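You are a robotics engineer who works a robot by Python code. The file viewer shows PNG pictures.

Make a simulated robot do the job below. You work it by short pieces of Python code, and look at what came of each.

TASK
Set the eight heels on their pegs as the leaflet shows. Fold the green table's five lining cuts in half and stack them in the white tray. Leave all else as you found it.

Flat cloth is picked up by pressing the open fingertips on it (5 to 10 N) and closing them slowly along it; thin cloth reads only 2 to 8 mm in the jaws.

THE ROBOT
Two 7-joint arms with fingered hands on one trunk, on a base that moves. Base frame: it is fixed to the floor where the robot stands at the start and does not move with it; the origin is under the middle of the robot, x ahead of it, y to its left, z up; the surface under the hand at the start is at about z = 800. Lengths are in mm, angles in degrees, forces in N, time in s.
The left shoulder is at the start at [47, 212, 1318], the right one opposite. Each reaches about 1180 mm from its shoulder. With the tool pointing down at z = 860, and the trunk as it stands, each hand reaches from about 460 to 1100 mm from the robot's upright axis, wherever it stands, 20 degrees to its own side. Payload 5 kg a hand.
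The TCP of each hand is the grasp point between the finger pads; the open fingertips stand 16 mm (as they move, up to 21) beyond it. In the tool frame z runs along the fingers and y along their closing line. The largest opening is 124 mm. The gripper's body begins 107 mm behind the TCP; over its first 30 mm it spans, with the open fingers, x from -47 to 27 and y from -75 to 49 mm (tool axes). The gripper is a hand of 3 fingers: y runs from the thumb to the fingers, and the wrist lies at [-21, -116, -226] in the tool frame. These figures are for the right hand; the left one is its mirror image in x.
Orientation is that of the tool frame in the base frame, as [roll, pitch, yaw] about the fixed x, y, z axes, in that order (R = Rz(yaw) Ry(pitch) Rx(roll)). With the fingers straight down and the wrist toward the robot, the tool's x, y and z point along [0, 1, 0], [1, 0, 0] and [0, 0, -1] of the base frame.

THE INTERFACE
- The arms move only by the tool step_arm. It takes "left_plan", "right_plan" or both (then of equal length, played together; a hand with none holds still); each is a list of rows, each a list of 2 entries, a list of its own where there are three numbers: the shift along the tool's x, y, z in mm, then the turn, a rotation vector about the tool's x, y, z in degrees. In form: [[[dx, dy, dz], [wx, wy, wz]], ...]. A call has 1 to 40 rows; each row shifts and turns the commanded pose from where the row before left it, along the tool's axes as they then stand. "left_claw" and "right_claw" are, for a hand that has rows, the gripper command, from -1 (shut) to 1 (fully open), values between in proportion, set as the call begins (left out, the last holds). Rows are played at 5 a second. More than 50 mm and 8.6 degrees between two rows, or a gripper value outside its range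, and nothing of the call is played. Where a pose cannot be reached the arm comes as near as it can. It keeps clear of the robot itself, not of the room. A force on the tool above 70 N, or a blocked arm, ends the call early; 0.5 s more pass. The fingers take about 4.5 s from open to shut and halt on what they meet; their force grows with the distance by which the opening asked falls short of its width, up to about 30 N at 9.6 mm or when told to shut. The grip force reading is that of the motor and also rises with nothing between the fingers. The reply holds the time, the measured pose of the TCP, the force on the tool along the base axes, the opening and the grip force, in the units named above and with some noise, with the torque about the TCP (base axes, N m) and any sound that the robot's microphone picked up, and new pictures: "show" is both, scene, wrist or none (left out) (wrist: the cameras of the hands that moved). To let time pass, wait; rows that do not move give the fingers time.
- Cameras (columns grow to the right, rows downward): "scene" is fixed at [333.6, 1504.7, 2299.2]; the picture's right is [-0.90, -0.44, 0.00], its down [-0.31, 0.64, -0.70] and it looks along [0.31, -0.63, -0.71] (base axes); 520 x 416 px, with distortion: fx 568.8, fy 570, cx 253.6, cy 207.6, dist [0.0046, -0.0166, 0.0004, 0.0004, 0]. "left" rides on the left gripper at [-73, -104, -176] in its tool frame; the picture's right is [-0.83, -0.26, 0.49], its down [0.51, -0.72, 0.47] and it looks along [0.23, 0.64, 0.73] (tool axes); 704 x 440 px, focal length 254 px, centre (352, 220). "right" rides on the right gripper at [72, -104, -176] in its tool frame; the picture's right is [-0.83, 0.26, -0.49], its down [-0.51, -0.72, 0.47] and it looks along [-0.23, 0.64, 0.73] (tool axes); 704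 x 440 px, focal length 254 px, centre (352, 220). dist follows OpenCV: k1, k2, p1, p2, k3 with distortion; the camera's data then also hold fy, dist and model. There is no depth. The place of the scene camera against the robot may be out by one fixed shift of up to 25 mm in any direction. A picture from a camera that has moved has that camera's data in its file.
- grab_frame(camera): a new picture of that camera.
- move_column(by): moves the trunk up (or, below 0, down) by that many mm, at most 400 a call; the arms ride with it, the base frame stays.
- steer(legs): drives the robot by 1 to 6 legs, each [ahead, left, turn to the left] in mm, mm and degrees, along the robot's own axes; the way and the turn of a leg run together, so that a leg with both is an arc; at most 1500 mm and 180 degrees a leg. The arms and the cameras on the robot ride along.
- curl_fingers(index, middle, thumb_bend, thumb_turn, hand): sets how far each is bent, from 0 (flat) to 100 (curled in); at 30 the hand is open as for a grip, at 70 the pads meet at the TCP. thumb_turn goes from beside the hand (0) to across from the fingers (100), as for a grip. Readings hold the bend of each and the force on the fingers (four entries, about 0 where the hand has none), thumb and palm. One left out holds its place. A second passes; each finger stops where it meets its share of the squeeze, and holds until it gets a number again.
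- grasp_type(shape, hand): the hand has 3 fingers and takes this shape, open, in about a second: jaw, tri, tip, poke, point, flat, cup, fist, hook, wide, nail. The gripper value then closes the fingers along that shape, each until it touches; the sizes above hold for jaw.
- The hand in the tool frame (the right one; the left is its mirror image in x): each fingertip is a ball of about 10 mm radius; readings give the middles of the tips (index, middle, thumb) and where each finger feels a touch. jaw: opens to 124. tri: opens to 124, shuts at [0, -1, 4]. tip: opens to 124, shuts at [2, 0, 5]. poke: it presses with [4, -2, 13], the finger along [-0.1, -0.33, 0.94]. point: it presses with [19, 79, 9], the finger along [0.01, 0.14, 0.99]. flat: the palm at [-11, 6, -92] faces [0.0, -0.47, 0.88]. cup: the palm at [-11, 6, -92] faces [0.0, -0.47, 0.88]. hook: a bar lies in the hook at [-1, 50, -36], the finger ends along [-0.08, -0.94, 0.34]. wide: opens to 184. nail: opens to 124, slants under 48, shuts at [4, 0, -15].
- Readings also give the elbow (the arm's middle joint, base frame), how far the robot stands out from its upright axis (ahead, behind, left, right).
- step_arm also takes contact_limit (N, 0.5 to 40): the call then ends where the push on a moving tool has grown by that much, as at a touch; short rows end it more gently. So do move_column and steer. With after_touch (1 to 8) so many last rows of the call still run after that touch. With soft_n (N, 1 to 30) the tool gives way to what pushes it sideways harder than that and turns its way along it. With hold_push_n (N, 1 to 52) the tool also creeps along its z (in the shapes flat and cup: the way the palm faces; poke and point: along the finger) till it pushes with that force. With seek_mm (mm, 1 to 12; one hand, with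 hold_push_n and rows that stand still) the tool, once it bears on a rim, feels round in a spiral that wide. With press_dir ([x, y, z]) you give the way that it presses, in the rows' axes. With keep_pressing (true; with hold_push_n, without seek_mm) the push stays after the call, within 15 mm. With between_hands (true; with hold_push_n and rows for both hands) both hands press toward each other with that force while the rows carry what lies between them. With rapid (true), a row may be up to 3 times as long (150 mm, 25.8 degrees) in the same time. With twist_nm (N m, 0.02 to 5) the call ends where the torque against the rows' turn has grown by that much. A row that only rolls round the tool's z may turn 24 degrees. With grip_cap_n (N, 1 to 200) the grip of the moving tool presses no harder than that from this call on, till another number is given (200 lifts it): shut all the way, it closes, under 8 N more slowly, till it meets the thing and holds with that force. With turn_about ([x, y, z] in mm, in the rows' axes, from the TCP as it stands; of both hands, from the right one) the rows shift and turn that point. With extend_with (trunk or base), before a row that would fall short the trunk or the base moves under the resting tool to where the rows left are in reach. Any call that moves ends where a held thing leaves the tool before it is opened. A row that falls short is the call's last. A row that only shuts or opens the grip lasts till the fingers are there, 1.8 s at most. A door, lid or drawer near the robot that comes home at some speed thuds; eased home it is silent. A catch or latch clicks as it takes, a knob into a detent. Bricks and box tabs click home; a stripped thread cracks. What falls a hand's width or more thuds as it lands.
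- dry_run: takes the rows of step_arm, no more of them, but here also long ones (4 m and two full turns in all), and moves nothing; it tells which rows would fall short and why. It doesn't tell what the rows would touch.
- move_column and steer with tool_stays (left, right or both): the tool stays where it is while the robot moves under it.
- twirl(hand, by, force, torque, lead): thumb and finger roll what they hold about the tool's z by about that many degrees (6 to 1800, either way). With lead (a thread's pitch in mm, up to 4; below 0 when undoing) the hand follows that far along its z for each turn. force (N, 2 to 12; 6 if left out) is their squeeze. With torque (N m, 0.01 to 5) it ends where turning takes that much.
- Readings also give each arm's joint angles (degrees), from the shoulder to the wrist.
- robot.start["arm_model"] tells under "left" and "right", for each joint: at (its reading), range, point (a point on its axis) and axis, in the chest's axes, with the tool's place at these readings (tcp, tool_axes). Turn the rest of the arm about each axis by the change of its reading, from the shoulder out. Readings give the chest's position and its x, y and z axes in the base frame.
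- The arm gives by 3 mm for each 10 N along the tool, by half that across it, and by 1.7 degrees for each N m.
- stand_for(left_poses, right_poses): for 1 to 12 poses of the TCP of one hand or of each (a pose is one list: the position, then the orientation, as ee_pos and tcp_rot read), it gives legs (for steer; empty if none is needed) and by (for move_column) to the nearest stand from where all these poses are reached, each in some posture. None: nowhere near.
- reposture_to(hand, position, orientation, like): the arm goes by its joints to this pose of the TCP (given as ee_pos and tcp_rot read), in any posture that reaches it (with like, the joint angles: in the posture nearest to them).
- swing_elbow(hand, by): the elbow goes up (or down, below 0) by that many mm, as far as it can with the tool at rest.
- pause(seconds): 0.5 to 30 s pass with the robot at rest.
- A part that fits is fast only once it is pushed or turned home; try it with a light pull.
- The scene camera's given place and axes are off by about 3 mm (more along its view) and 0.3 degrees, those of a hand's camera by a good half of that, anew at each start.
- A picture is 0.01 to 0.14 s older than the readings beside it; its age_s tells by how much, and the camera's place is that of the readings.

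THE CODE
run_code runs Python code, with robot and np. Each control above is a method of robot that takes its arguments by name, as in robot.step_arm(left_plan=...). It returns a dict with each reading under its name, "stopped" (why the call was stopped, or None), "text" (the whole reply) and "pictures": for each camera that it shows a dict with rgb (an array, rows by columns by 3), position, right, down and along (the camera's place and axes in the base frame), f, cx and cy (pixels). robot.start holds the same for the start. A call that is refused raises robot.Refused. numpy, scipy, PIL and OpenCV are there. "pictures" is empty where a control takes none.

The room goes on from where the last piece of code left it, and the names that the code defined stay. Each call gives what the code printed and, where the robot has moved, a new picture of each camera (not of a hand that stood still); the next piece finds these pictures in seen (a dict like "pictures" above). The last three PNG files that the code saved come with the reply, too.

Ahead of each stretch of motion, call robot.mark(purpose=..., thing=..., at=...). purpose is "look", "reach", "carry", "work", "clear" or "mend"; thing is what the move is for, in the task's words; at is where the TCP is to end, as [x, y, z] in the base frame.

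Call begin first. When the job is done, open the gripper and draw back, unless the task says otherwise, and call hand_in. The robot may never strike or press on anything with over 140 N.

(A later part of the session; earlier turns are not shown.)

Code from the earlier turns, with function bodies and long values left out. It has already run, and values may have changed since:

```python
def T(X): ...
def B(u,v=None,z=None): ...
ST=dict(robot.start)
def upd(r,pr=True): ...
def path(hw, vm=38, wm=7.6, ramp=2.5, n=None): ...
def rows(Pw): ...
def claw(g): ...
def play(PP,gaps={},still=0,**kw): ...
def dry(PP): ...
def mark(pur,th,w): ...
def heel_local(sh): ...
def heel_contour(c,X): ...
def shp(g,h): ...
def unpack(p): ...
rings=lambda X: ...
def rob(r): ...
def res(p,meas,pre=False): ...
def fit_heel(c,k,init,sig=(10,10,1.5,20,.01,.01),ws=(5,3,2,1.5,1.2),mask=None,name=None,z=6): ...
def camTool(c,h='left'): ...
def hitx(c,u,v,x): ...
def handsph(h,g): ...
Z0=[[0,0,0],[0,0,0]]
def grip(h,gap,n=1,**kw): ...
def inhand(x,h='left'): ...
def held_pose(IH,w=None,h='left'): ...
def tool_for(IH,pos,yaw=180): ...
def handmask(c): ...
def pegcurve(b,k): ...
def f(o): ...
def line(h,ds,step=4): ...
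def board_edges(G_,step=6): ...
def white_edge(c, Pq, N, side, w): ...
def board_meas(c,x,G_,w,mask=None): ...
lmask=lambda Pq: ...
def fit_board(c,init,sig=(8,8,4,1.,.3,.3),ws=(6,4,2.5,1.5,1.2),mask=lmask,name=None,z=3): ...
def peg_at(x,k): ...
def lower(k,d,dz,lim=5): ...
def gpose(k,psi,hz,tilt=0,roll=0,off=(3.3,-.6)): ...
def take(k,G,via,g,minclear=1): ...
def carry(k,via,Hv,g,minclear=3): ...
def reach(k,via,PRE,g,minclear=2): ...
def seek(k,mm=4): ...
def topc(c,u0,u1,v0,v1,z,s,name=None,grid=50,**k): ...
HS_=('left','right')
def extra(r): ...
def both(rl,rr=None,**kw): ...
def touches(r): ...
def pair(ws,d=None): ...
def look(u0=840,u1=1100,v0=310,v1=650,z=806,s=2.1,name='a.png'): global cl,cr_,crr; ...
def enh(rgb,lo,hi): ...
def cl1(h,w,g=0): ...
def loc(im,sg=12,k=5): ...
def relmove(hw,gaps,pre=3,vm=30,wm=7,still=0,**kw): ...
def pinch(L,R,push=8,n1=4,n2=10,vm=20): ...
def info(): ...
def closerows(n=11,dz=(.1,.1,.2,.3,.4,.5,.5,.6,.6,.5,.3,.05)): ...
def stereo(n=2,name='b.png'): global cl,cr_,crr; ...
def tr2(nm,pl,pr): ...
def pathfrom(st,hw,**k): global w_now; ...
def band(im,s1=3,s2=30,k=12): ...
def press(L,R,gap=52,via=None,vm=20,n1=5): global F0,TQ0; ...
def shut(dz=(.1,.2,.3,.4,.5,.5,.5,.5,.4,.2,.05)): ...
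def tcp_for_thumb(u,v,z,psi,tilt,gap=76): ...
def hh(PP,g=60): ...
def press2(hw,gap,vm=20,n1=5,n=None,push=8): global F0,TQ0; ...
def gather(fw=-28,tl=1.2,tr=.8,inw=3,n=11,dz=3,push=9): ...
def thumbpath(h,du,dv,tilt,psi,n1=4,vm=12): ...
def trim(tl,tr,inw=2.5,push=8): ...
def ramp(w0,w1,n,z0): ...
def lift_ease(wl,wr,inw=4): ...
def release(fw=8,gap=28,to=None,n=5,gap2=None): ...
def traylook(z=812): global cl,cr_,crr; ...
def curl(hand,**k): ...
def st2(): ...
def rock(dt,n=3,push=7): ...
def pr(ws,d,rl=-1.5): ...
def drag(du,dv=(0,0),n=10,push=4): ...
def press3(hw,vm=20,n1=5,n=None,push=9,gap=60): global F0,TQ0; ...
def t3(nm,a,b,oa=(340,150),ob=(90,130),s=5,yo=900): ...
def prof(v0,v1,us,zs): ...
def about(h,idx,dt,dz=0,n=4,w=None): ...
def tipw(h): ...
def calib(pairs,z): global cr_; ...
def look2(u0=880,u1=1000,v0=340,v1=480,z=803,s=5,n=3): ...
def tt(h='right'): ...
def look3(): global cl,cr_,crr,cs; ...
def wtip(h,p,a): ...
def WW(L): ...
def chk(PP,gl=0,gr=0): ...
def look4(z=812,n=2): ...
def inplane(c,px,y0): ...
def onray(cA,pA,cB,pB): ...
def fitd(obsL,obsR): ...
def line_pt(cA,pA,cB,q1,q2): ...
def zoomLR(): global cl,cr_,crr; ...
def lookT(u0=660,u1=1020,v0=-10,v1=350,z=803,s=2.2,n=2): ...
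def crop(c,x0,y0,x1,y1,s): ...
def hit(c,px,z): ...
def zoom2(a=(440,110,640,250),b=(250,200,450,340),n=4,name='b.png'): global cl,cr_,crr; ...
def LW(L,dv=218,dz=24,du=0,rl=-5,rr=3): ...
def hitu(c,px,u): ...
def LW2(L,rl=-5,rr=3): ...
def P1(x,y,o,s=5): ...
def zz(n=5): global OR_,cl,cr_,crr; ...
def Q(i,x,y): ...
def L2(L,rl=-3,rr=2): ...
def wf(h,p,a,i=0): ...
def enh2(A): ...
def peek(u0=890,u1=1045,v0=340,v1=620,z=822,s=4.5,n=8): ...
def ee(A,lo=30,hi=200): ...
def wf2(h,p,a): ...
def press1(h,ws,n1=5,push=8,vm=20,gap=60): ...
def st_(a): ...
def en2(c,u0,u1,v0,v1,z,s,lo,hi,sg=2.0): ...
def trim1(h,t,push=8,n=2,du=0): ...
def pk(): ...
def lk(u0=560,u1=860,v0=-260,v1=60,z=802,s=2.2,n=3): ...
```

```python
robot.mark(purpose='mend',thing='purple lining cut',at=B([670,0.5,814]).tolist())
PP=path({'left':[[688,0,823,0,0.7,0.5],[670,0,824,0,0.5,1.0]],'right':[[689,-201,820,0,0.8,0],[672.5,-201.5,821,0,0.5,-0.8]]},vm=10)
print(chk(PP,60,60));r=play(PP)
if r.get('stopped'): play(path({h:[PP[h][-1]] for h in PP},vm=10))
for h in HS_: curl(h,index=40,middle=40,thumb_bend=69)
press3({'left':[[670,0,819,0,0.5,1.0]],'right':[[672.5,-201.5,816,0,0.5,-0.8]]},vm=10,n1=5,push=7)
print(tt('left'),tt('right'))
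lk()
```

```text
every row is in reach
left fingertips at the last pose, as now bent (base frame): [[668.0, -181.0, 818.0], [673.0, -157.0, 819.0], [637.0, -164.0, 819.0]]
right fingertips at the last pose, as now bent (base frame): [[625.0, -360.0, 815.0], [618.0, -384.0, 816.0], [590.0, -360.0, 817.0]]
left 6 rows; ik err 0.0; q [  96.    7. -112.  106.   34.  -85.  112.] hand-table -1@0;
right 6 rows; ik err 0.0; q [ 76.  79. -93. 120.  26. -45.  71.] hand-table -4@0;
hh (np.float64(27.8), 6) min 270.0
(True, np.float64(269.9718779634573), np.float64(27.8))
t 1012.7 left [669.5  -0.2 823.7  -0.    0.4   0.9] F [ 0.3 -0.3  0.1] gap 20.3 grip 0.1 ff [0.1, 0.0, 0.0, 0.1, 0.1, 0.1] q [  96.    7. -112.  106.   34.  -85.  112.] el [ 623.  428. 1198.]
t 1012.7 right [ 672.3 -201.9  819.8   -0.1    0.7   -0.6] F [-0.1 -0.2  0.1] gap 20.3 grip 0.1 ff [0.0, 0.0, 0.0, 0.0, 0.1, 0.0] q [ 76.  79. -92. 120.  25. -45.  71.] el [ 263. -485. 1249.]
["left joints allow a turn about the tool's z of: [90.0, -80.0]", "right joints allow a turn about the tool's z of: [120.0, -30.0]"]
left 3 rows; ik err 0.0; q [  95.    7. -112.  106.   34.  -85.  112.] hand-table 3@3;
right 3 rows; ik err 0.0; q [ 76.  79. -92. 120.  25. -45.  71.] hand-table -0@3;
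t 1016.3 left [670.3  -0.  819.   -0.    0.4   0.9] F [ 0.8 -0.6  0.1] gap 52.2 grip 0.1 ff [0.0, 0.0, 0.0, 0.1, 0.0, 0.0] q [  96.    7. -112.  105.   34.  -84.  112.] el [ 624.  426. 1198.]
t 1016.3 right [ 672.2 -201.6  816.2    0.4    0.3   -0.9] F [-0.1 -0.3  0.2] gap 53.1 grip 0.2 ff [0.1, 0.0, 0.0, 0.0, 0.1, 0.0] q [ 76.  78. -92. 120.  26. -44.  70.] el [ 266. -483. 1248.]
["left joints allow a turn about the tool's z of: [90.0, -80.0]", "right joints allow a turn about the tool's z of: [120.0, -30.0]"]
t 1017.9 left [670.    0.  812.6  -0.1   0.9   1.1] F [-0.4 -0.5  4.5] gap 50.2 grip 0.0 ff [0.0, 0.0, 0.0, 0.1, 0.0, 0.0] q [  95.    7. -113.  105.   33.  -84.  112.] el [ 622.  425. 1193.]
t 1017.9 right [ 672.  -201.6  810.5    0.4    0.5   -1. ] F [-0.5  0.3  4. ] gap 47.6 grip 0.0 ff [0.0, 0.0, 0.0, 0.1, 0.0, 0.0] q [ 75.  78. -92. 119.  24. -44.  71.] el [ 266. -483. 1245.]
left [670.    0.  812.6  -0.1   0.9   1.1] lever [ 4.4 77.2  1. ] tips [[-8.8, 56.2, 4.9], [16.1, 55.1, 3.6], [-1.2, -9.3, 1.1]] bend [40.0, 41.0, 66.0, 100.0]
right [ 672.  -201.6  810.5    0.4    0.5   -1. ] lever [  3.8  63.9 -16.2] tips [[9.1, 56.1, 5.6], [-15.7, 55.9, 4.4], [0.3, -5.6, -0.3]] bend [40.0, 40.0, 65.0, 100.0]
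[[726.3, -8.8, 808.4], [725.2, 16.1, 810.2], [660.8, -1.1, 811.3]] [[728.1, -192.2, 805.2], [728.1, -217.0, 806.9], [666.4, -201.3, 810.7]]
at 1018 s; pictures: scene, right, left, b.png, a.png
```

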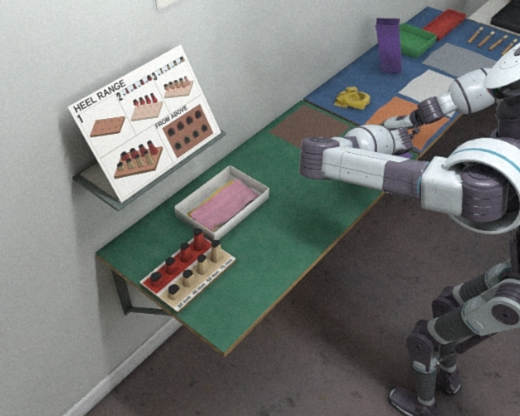

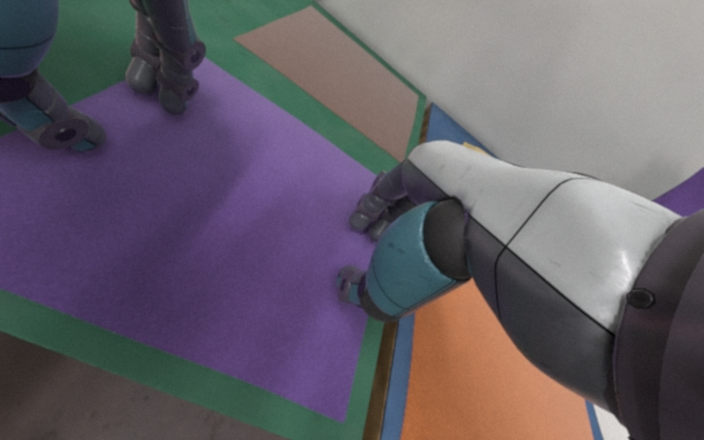

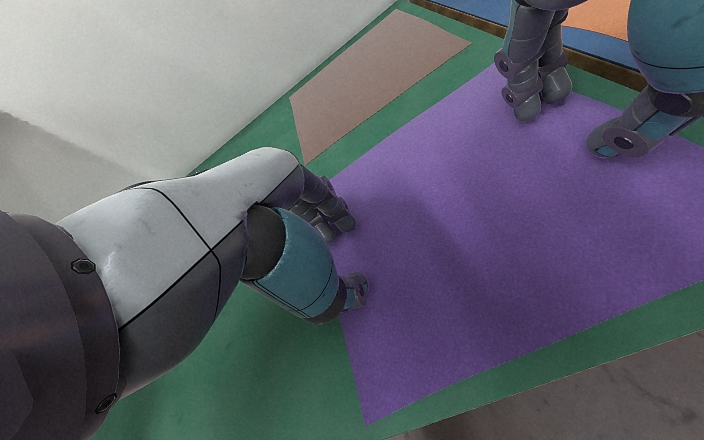

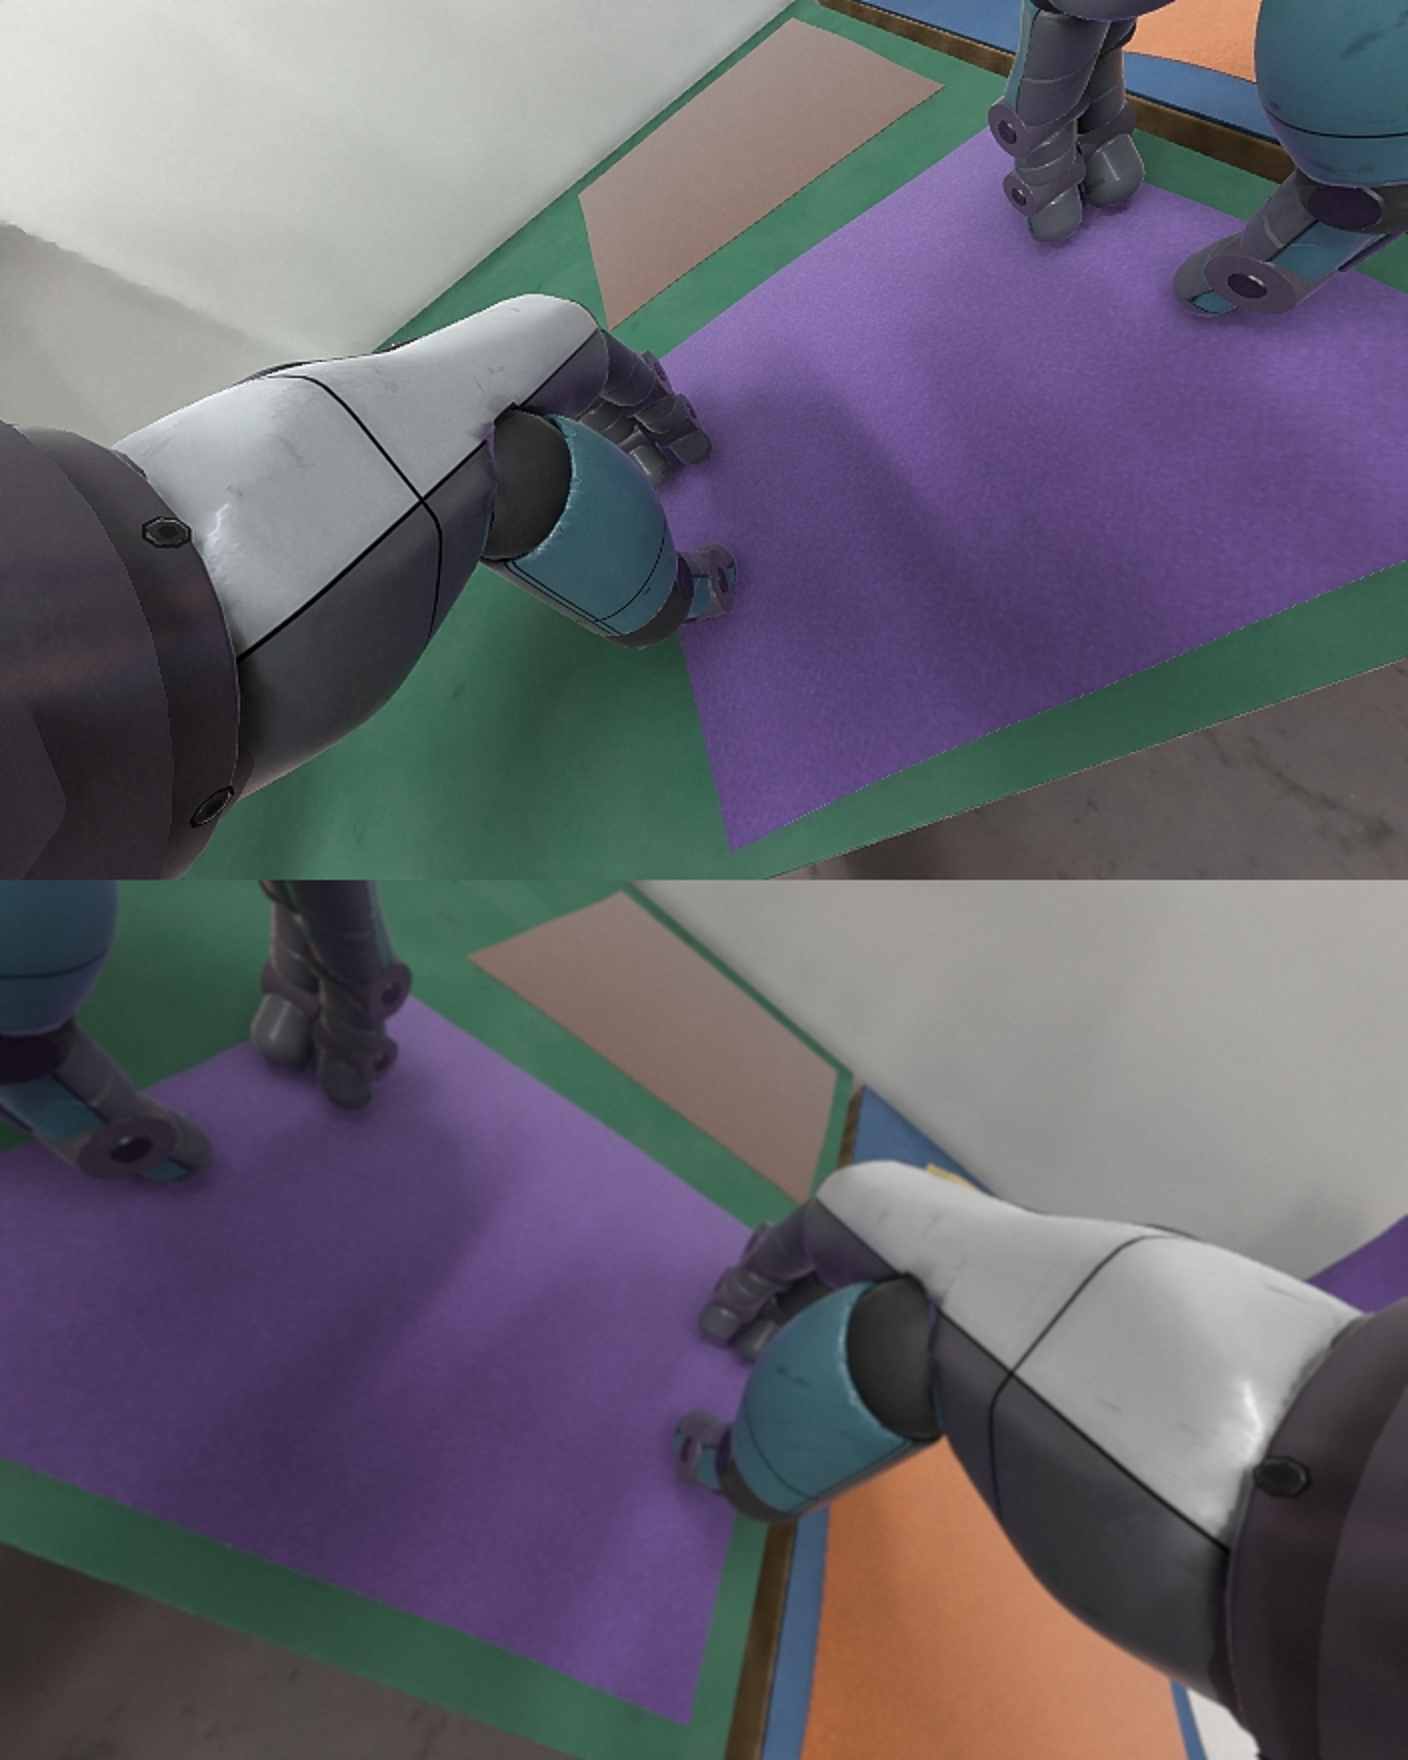

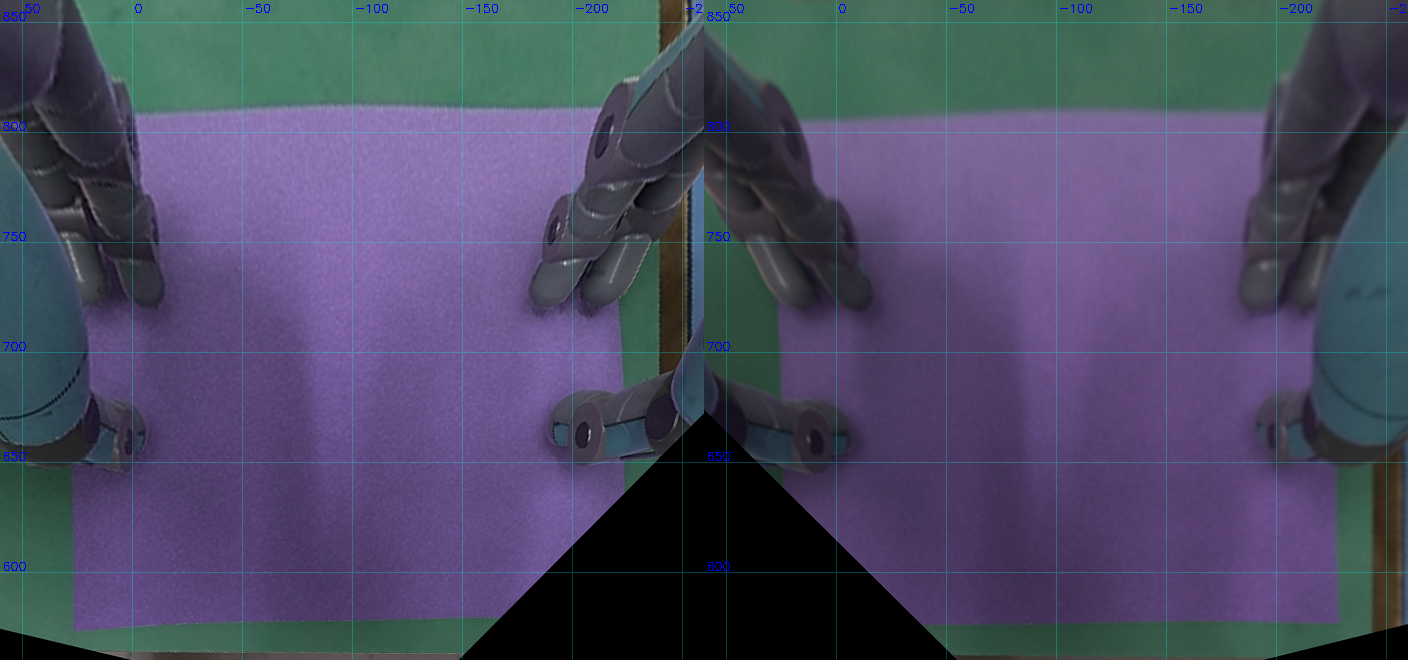

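```python
robot.mark(purpose='work',thing='purple lining cut',at=B([670,0,812]).tolist())
a={}
for h,t in(('left',0.9),('right',0.9)):
    a[h]=rows(about(h,[0,1],t,0,2))+[Z0]*3
both(a['left'],a['right'],hold_push_n=7.5);st2();print(tt('left'),tt('right'))
```

```text
t 1019.4 left [669.5  -0.7 813.3  -0.    1.5   1. ] F [-0.7 -1.5 11. ] gap 49.3 grip 4.8 ff [0.0, 0.1, 0.1, 0.0, 10.6, 0.0] q [  95.    7. -113.  105.   32.  -85.  113.] el [ 622.  424. 1193.]
t 1019.4 right [ 672.2 -201.1  810.3    0.1    1.2   -0.9] F [2.3 0.4 6.1] gap 49.0 grip 2.7 ff [0.0, 0.0, 0.0, 0.1, 5.3, 0.1] q [ 74.  78. -92. 120.  23. -44.  73.] el [ 265. -483. 1244.]
left [669.5  -0.7 813.3  -0.    1.5   1. ] lever [10.9 -3.1 -6.5] tips [[-8.8, 56.2, 4.9], [15.7, 56.3, 4.6], [-0.9, -7.8, 1.7]] bend [40.0, 40.0, 70.0, 100.0]
right [ 672.2 -201.1  810.3    0.1    1.2   -0.9] lever [5.9 1.6 0.4] tips [[9.1, 56.1, 5.6], [-16.5, 56.0, 5.0], [1.1, -7.1, 1.0]] bend [40.0, 40.0, 69.0, 100.0]
[[725.8, -9.5, 809.7], [725.9, 15.0, 810.4], [661.8, -1.6, 811.4]] [[728.4, -192.0, 805.7], [728.4, -217.6, 806.7], [665.2, -200.1, 809.1]]
at 1019 s; pictures: scene
```

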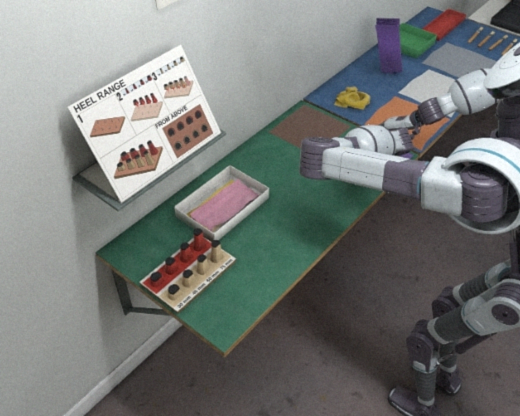

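```python
for h in HS_: curl(h,index=50,middle=50)
st2();print(tt('left'),tt('right'))
lk()
```

```text
left [667.7  -0.4 813.7  -0.2   1.5   1.1] lever [ 9.6 -1.5 -6.8] tips [[-7.9, 40.7, 5.2], [16.5, 40.1, 5.0], [0.5, -8.1, 2.2]] bend [49.0, 50.0, 71.0, 100.0]
right [ 671.5 -200.5  811.3    0.2    1.3   -0.9] lever [ 7.4 -1.3  5.2] tips [[8.2, 40.8, 5.2], [-15.0, 41.5, 4.6], [-1.4, -7.5, 1.9]] bend [49.0, 50.0, 72.0, 100.0]
[[708.5, -8.3, 809.4], [707.9, 16.1, 810.1], [659.6, 0.2, 811.3]] [[712.3, -192.2, 806.9], [713.1, -215.4, 807.9], [664.0, -202.0, 809.3]]
at 1022 s; pictures: scene, right, left, b.png, a.png
```

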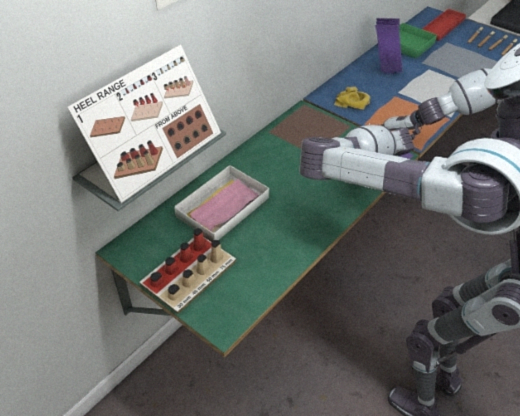

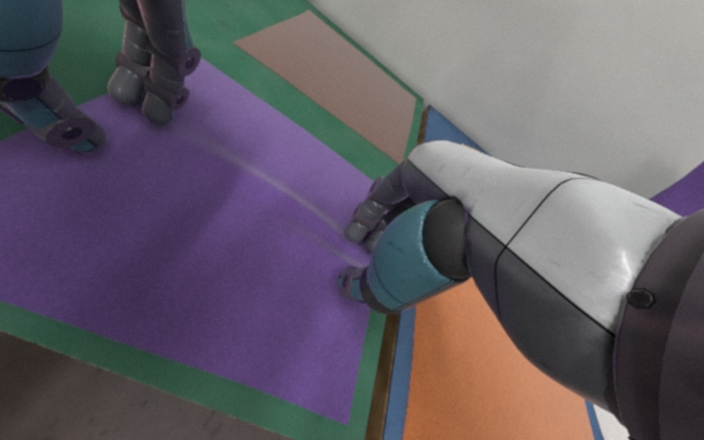

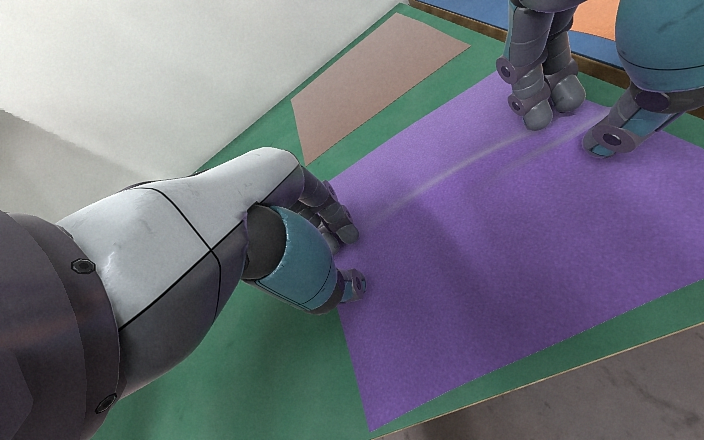

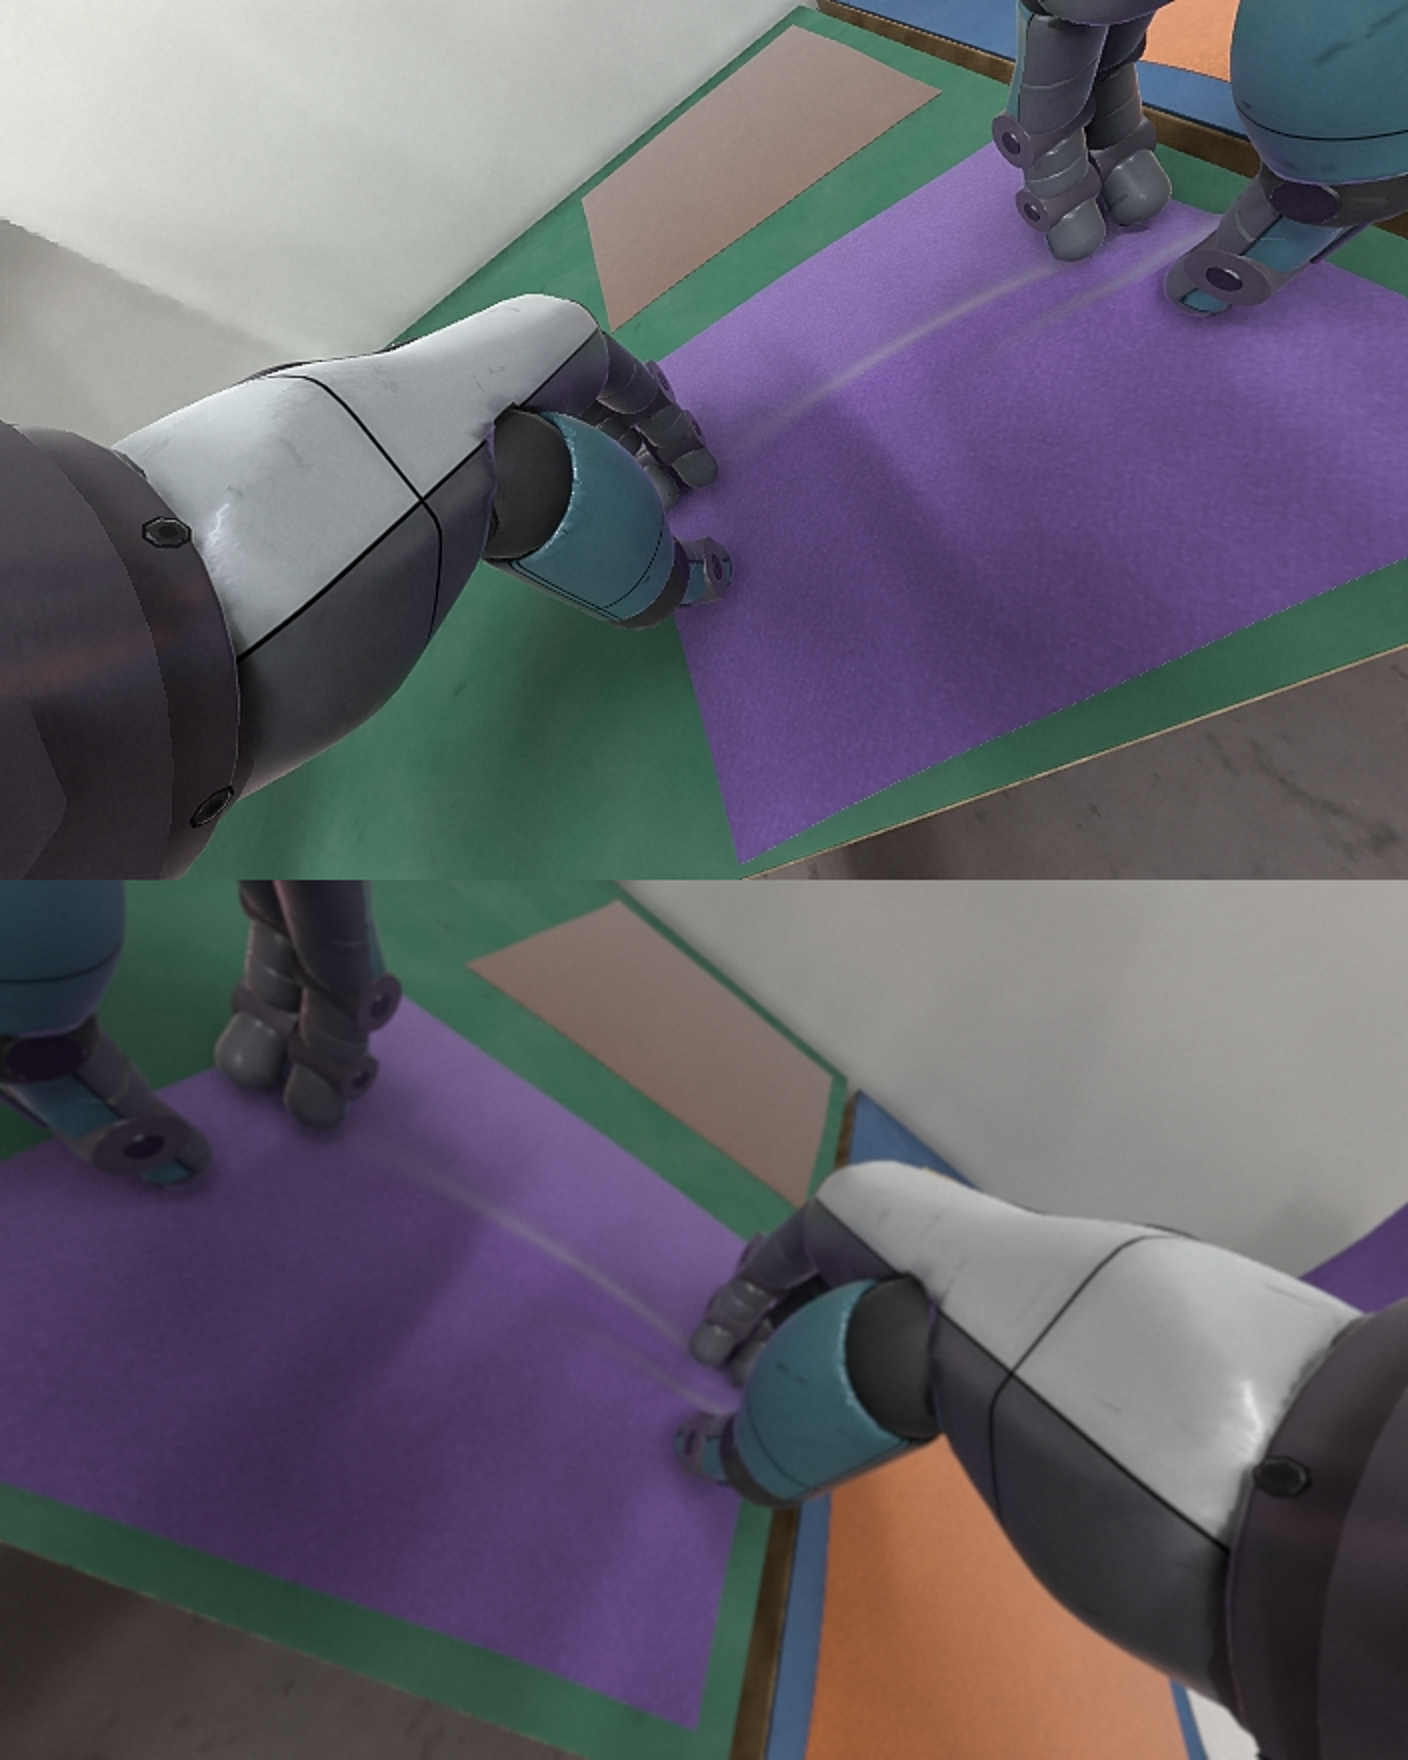

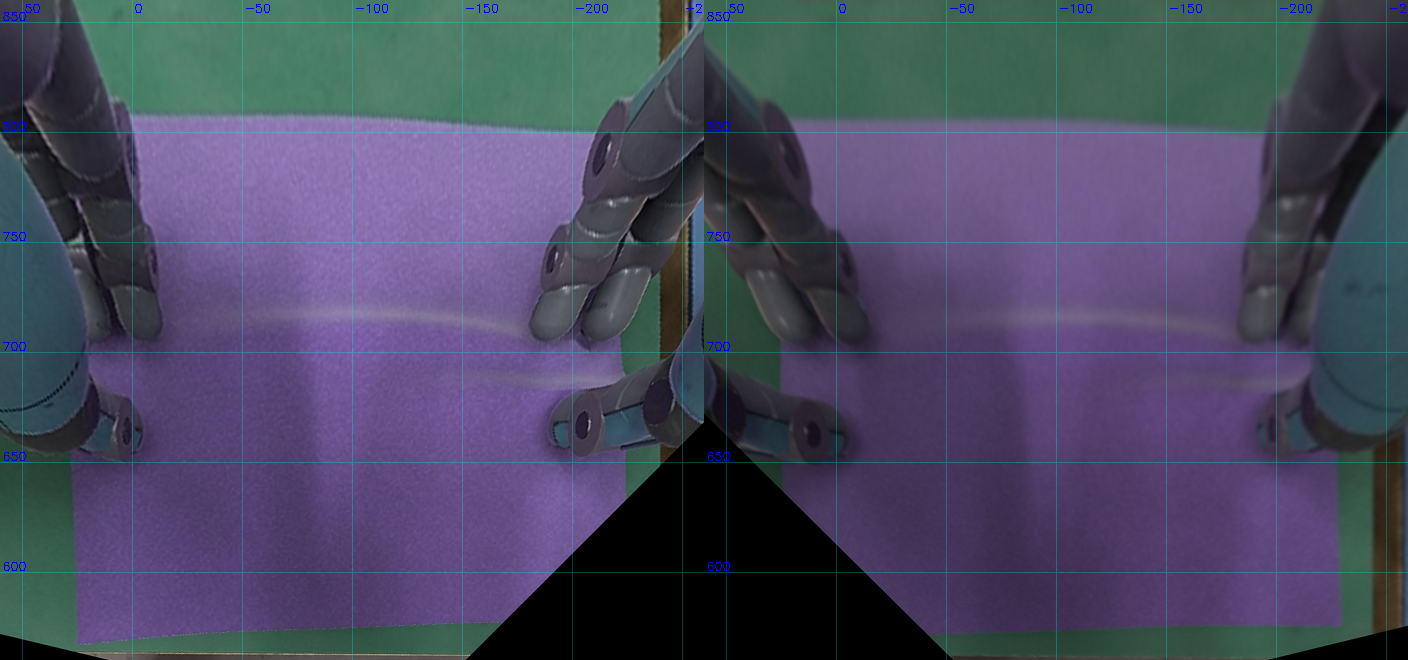

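```python
curl('left',index=42,middle=42)
r=upd(robot.step_arm(left_plan=rows(about('left',[2],-0.55,0,2))+[Z0]*2,hold_push_n=8));extra(r);st2();print(tt('left'),tt('right'))
```

```text
STOPPED: stopped in row 4 (right hand): the held thing left the tool; the commanded pose is now the measured one
['stopped in row 4 (right hand): the held thing left the tool; the commanded pose is now the measured one']
left [672.   -0.3 814.   -0.    1.    1.2] lever [  2.8  36.5 -12.8] tips [[-8.2, 52.7, 5.1], [16.2, 53.2, 5.5], [0.9, -10.3, 3.0]] bend [42.0, 42.0, 69.0, 100.0]
right [ 673.4 -200.2  811.8    0.2    1.    -0.9] lever [  1.9 -20.3 -26.9] tips [[8.6, 40.0, 5.2], [-15.2, 39.4, 4.8], [-0.6, -9.6, 3.4]] bend [50.0, 50.0, 69.0, 100.0]
[[724.8, -8.4, 809.6], [725.3, 16.0, 809.8], [661.7, 0.7, 810.8]] [[713.5, -191.5, 807.2], [713.0, -215.3, 807.9], [663.9, -200.9, 808.2]]
at 1025 s; pictures: scene, right, left
```

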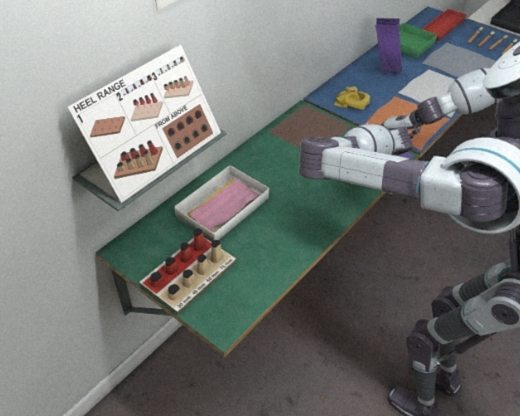

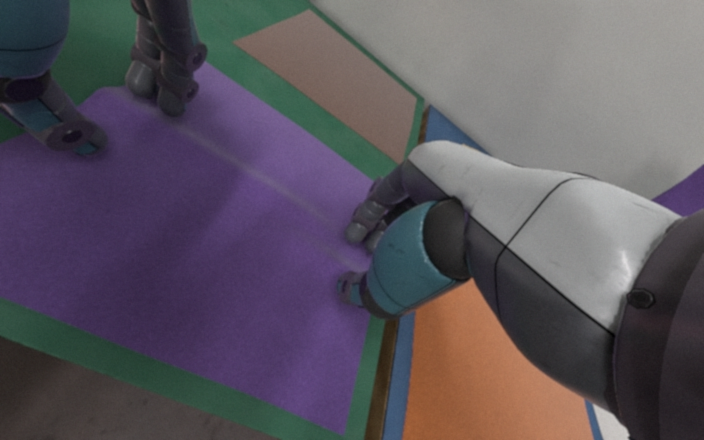

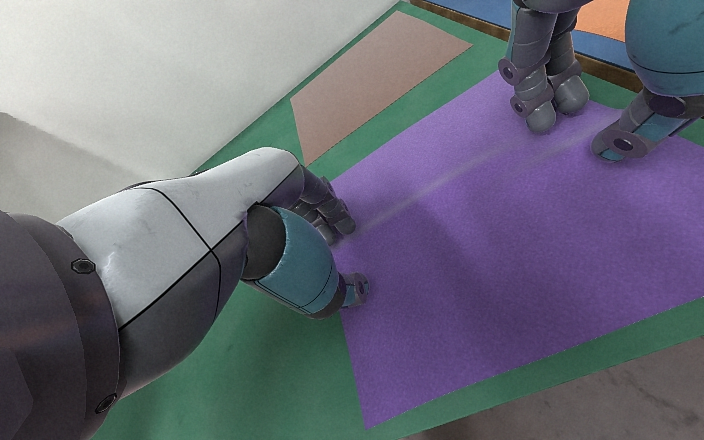

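```python
both([Z0]*4,hold_push_n=8);st2();print(tt('left'),tt('right'))
lk(560,830,-250,50,s=2.3)
```

```text
STOPPED: stopped in row 2 (right hand): the held thing left the tool; the commanded pose is now the measured one
t 1026.1 left [671.7   0.  813.5  -0.1   1.1   1.3] F [ 0.2 -0.4 -0.1] gap 39.4 grip 0.1 ff [0.0, 0.0, 0.1, 0.1, 0.1, 0.0] q [  95.    7. -112.  105.   33.  -85.  112.] el [ 622.  425. 1193.]
t 1026.1 right [ 672.6 -200.7  811.5    0.2    1.    -1. ] F [ 0.  -0.1 -0.3] gap 31.3 grip 0.0 ff [0.0, 0.0, 0.0, 0.0, 0.1, 0.0] q [ 74.  78. -92. 120.  23. -44.  72.] el [ 265. -483. 1245.]
['stopped in row 2 (right hand): the held thing left the tool; the commanded pose is now the measured one']
left [671.7   0.  813.5  -0.1   1.1   1.3] lever [  -0.2 -437.2   94.2] tips [[-8.2, 52.7, 5.1], [16.2, 53.2, 5.5], [-1.6, -0.9, -0.9]] bend [42.0, 42.0, 73.0, 100.0]
right [ 672.6 -200.7  811.5    0.2    1.    -1. ] lever [ -0.5 -73.   43.2] tips [[8.6, 40.0, 5.2], [-15.2, 39.4, 4.8], [1.6, -5.6, 2.4]] bend [50.0, 50.0, 73.0, 100.0]
[[724.5, -8.2, 809.2], [725.0, 16.2, 809.4], [670.8, -1.6, 814.3]] [[712.6, -192.1, 806.8], [712.1, -215.9, 807.7], [667.0, -199.2, 809.0]]
at 1026 s; pictures: scene, right, left, b.png, a.png
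```

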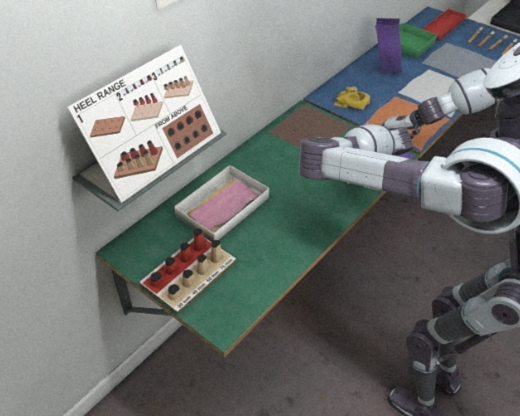

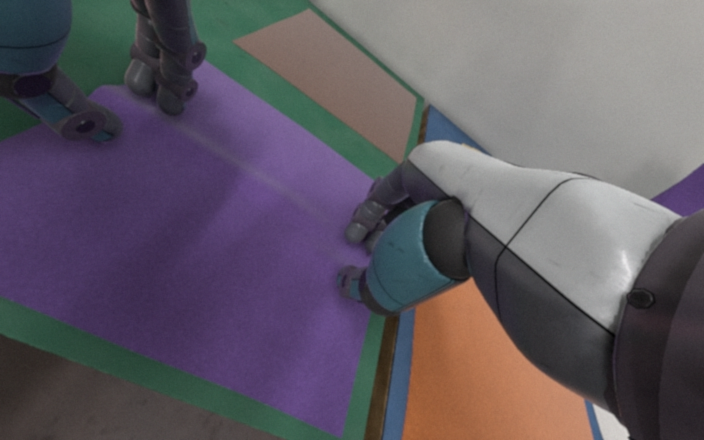

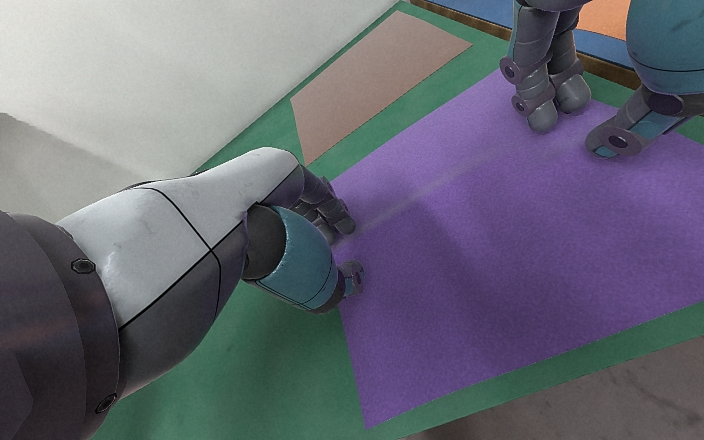

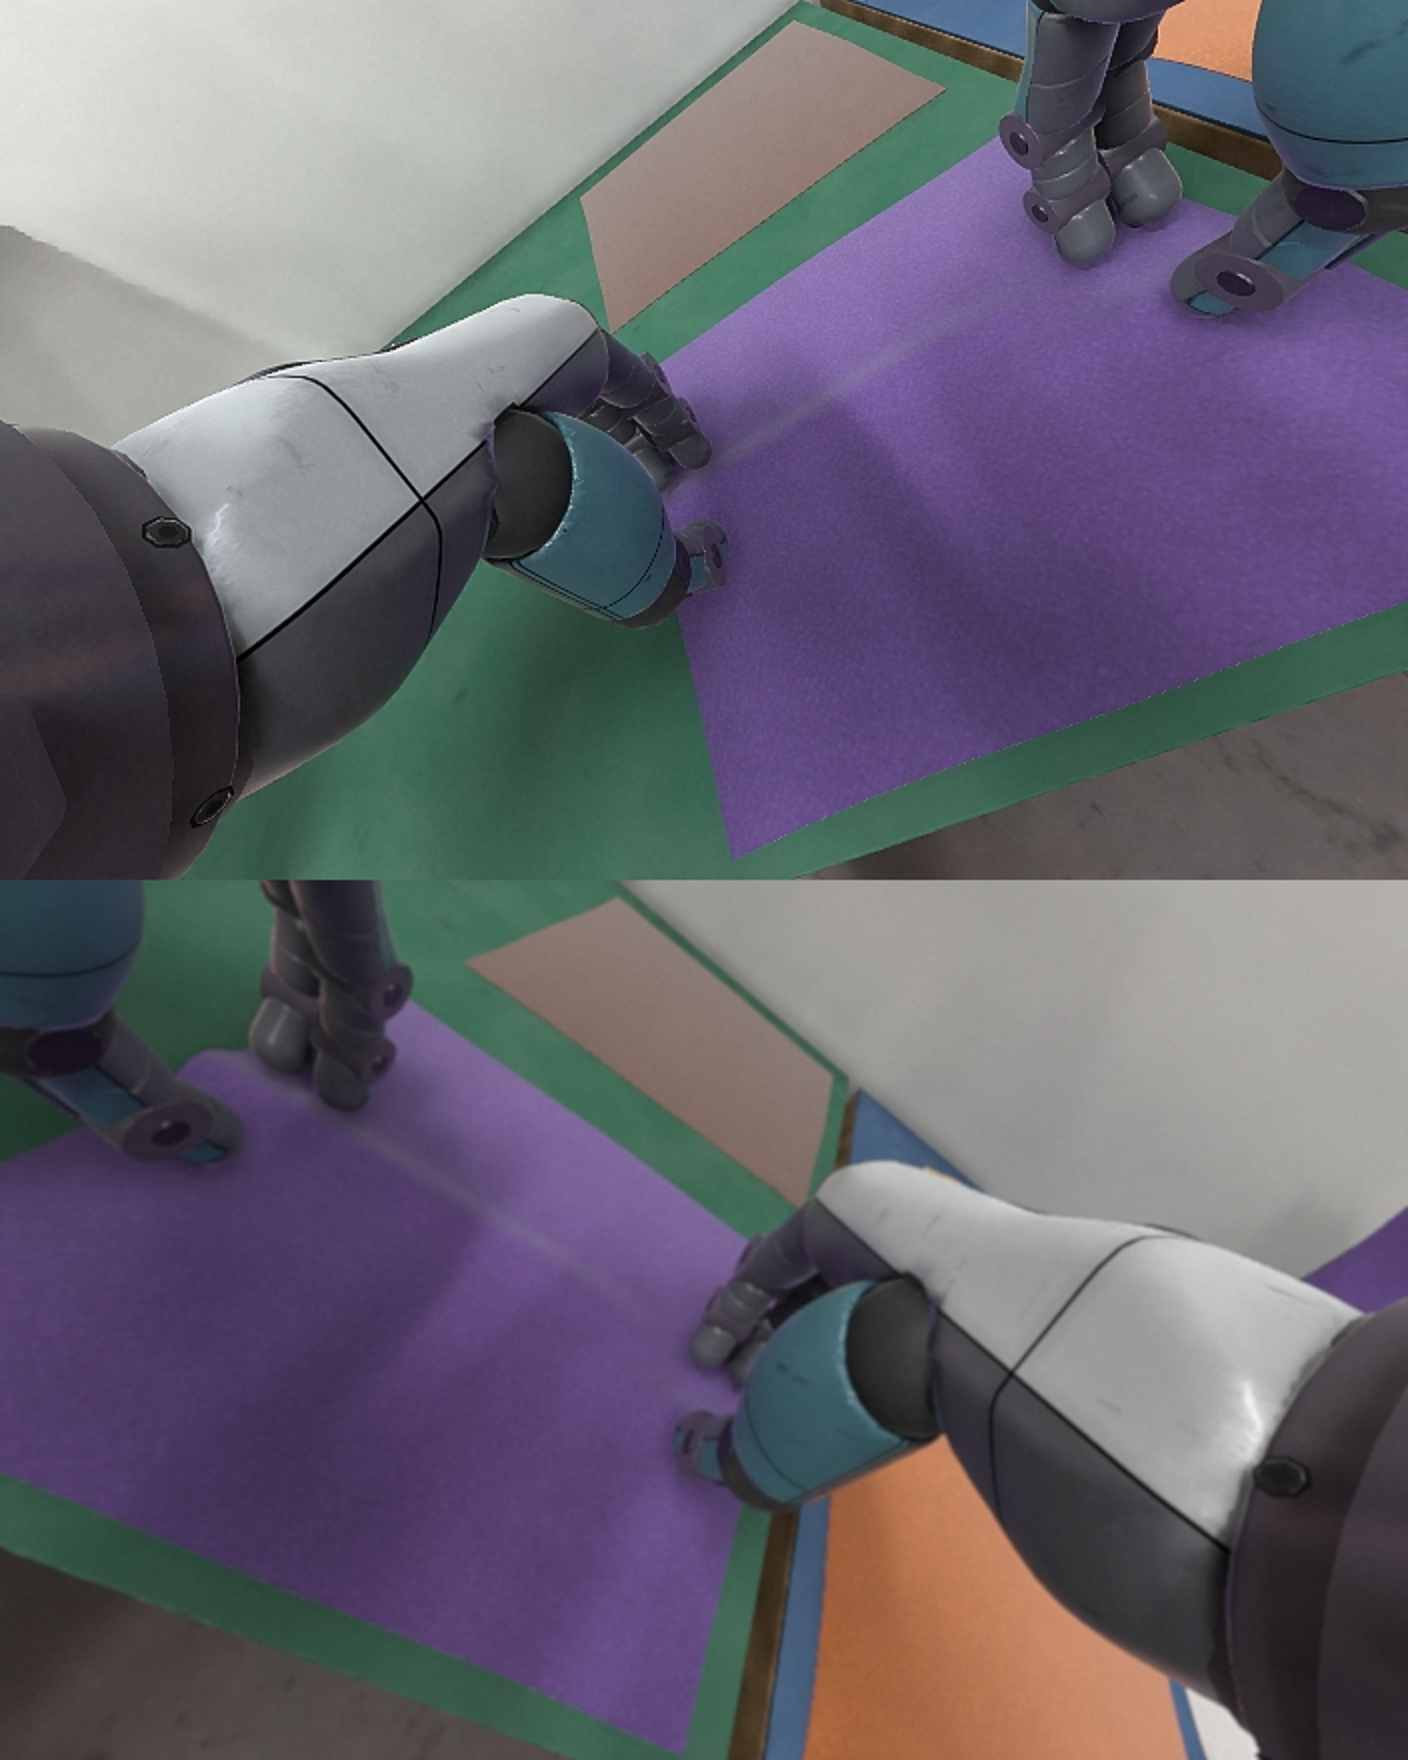

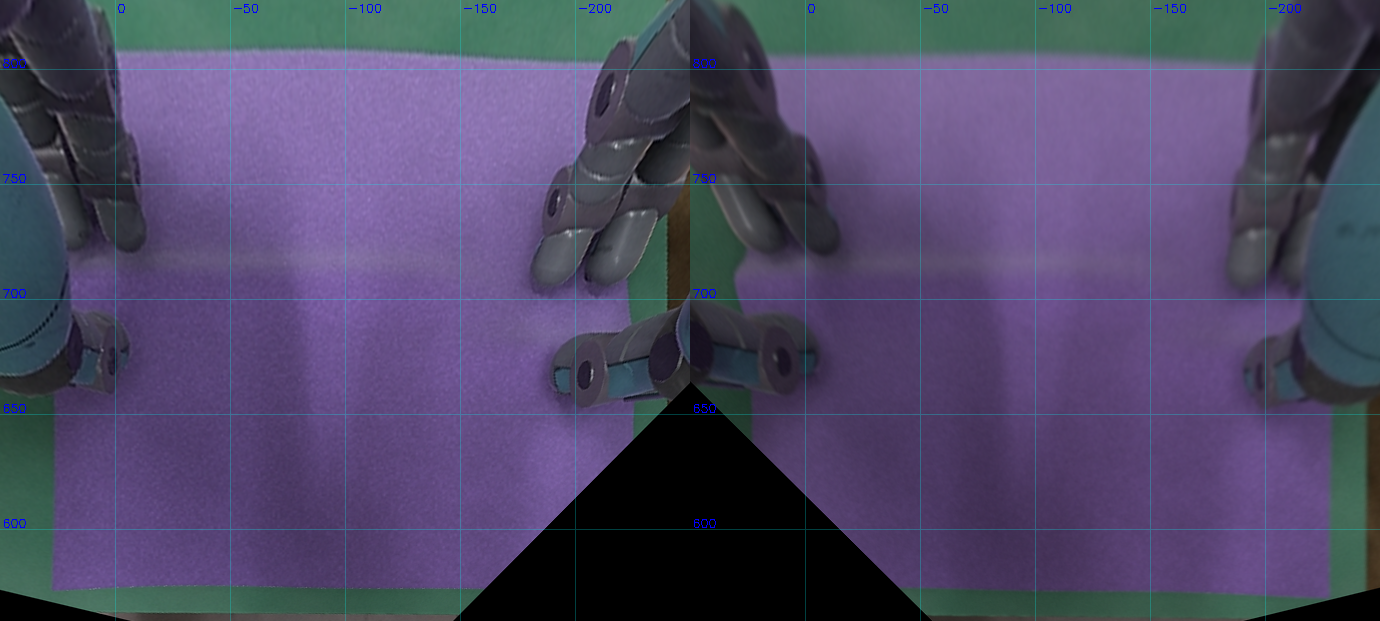

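```python
robot.mark(purpose='mend',thing='purple lining cut',at=B([668.5,0,813]).tolist())
hw={'left':[[671,0,818,0,1.0,1.0],[668.5,0,820,0,1.0,1.0]],'right':[[672,-201,816,0,0.9,-0.8],[665,-201.5,817.5,0,0.9,-0.8]]}
r=play(path(hw,vm=8))
if r.get('stopped'): play(path({h:[hw[h][-1]] for h in hw},vm=8))
for h in HS_: curl(h,index=40,middle=40,thumb_bend=68)
TQ0={h:T(np.array(ST[h+'_torque'],float)) for h in HS_};F0={h:T(np.array(ST[h+'_contact_force'],float)) for h in HS_}
st2()
both([Z0]*9,hold_push_n=8.5);st2();print(tt('left'),tt('right'))
```

```text
t 1027.5 left [667.9  -0.7 820.1  -0.1   1.    1.2] F [ 0.4 -0.6  0. ] gap 49.6 grip 0.1 ff [0.0, 0.0, 0.0, 0.1, 0.0, 0.0] q [  95.    7. -112.  106.   33.  -85.  112.] el [ 622.  426. 1195.]
t 1027.5 right [ 664.7 -201.8  817.6    0.2    1.1   -0.9] F [ 0.7  0.1 -0.2] gap 37.7 grip 0.0 ff [0.1, 0.0, 0.0, 0.0, 0.0, 0.0] q [ 74.  79. -92. 121.  23. -44.  72.] el [ 258. -485. 1249.]
["left joints allow a turn about the tool's z of: [90.0, -80.0]", "right joints allow a turn about the tool's z of: [120.0, -30.0]"]
code110:10: RuntimeWarning: invalid value encountered in scalar divide
  return np.round([F[2],-tq[1]/F[2]*1000,tq[0]/F[2]*1000],1)
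left [667.8  -0.8 819.8  -0.1   1.    1.2] lever [ 0. nan nan] tips [[-8.0, 56.0, 4.7], [16.9, 56.0, 5.0], [-1.0, -13.1, 3.0]] bend [40.0, 40.0, 68.0, 100.0]
right [ 664.8 -201.8  817.6    0.2    1.1   -1. ] lever [ 0. nan nan] tips [[8.4, 56.3, 5.2], [-15.9, 55.7, 5.2], [-0.3, -13.6, 2.7]] bend [40.0, 40.0, 68.0, 100.0]
t 1031.7 left [669.4  -0.7 812.5  -0.    1.1   0.8] F [ 2.4 -1.3  9.7] gap 49.3 grip 3.0 ff [0.1, 0.0, 0.1, 0.0, 6.7, 0.0] q [  94.    7. -112.  105.   32.  -85.  112.] el [ 620.  427. 1188.]
t 1031.7 right [ 666.1 -200.5  809.9    0.2    1.4   -1. ] F [3.4 0.7 7.8] gap 47.6 grip 3.4 ff [0.0, 0.0, 0.1, 0.0, 7.0, 0.0] q [ 73.  79. -92. 120.  22. -44.  73.] el [ 261. -484. 1245.]
left [669.4  -0.7 812.5  -0.    1.1   0.8] lever [ 9.7 13.  -5.2] tips [[-8.0, 56.0, 4.7], [15.7, 55.1, 3.8], [-2.2, -8.0, 1.3]] bend [40.0, 41.0, 69.0, 100.0]
right [ 666.1 -200.5  809.9    0.2    1.4   -1. ] lever [ 7.8 12.1  9.7] tips [[8.4, 56.3, 5.2], [-15.8, 54.3, 4.5], [2.5, -6.8, 1.0]] bend [40.0, 41.0, 68.0, 100.0]
[[725.5, -8.7, 808.8], [724.6, 15.0, 810.0], [661.4, -2.9, 811.0]] [[722.5, -192.0, 805.9], [720.5, -216.2, 807.0], [659.3, -198.1, 808.7]]
at 1032 s; pictures: scene, right, left
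```

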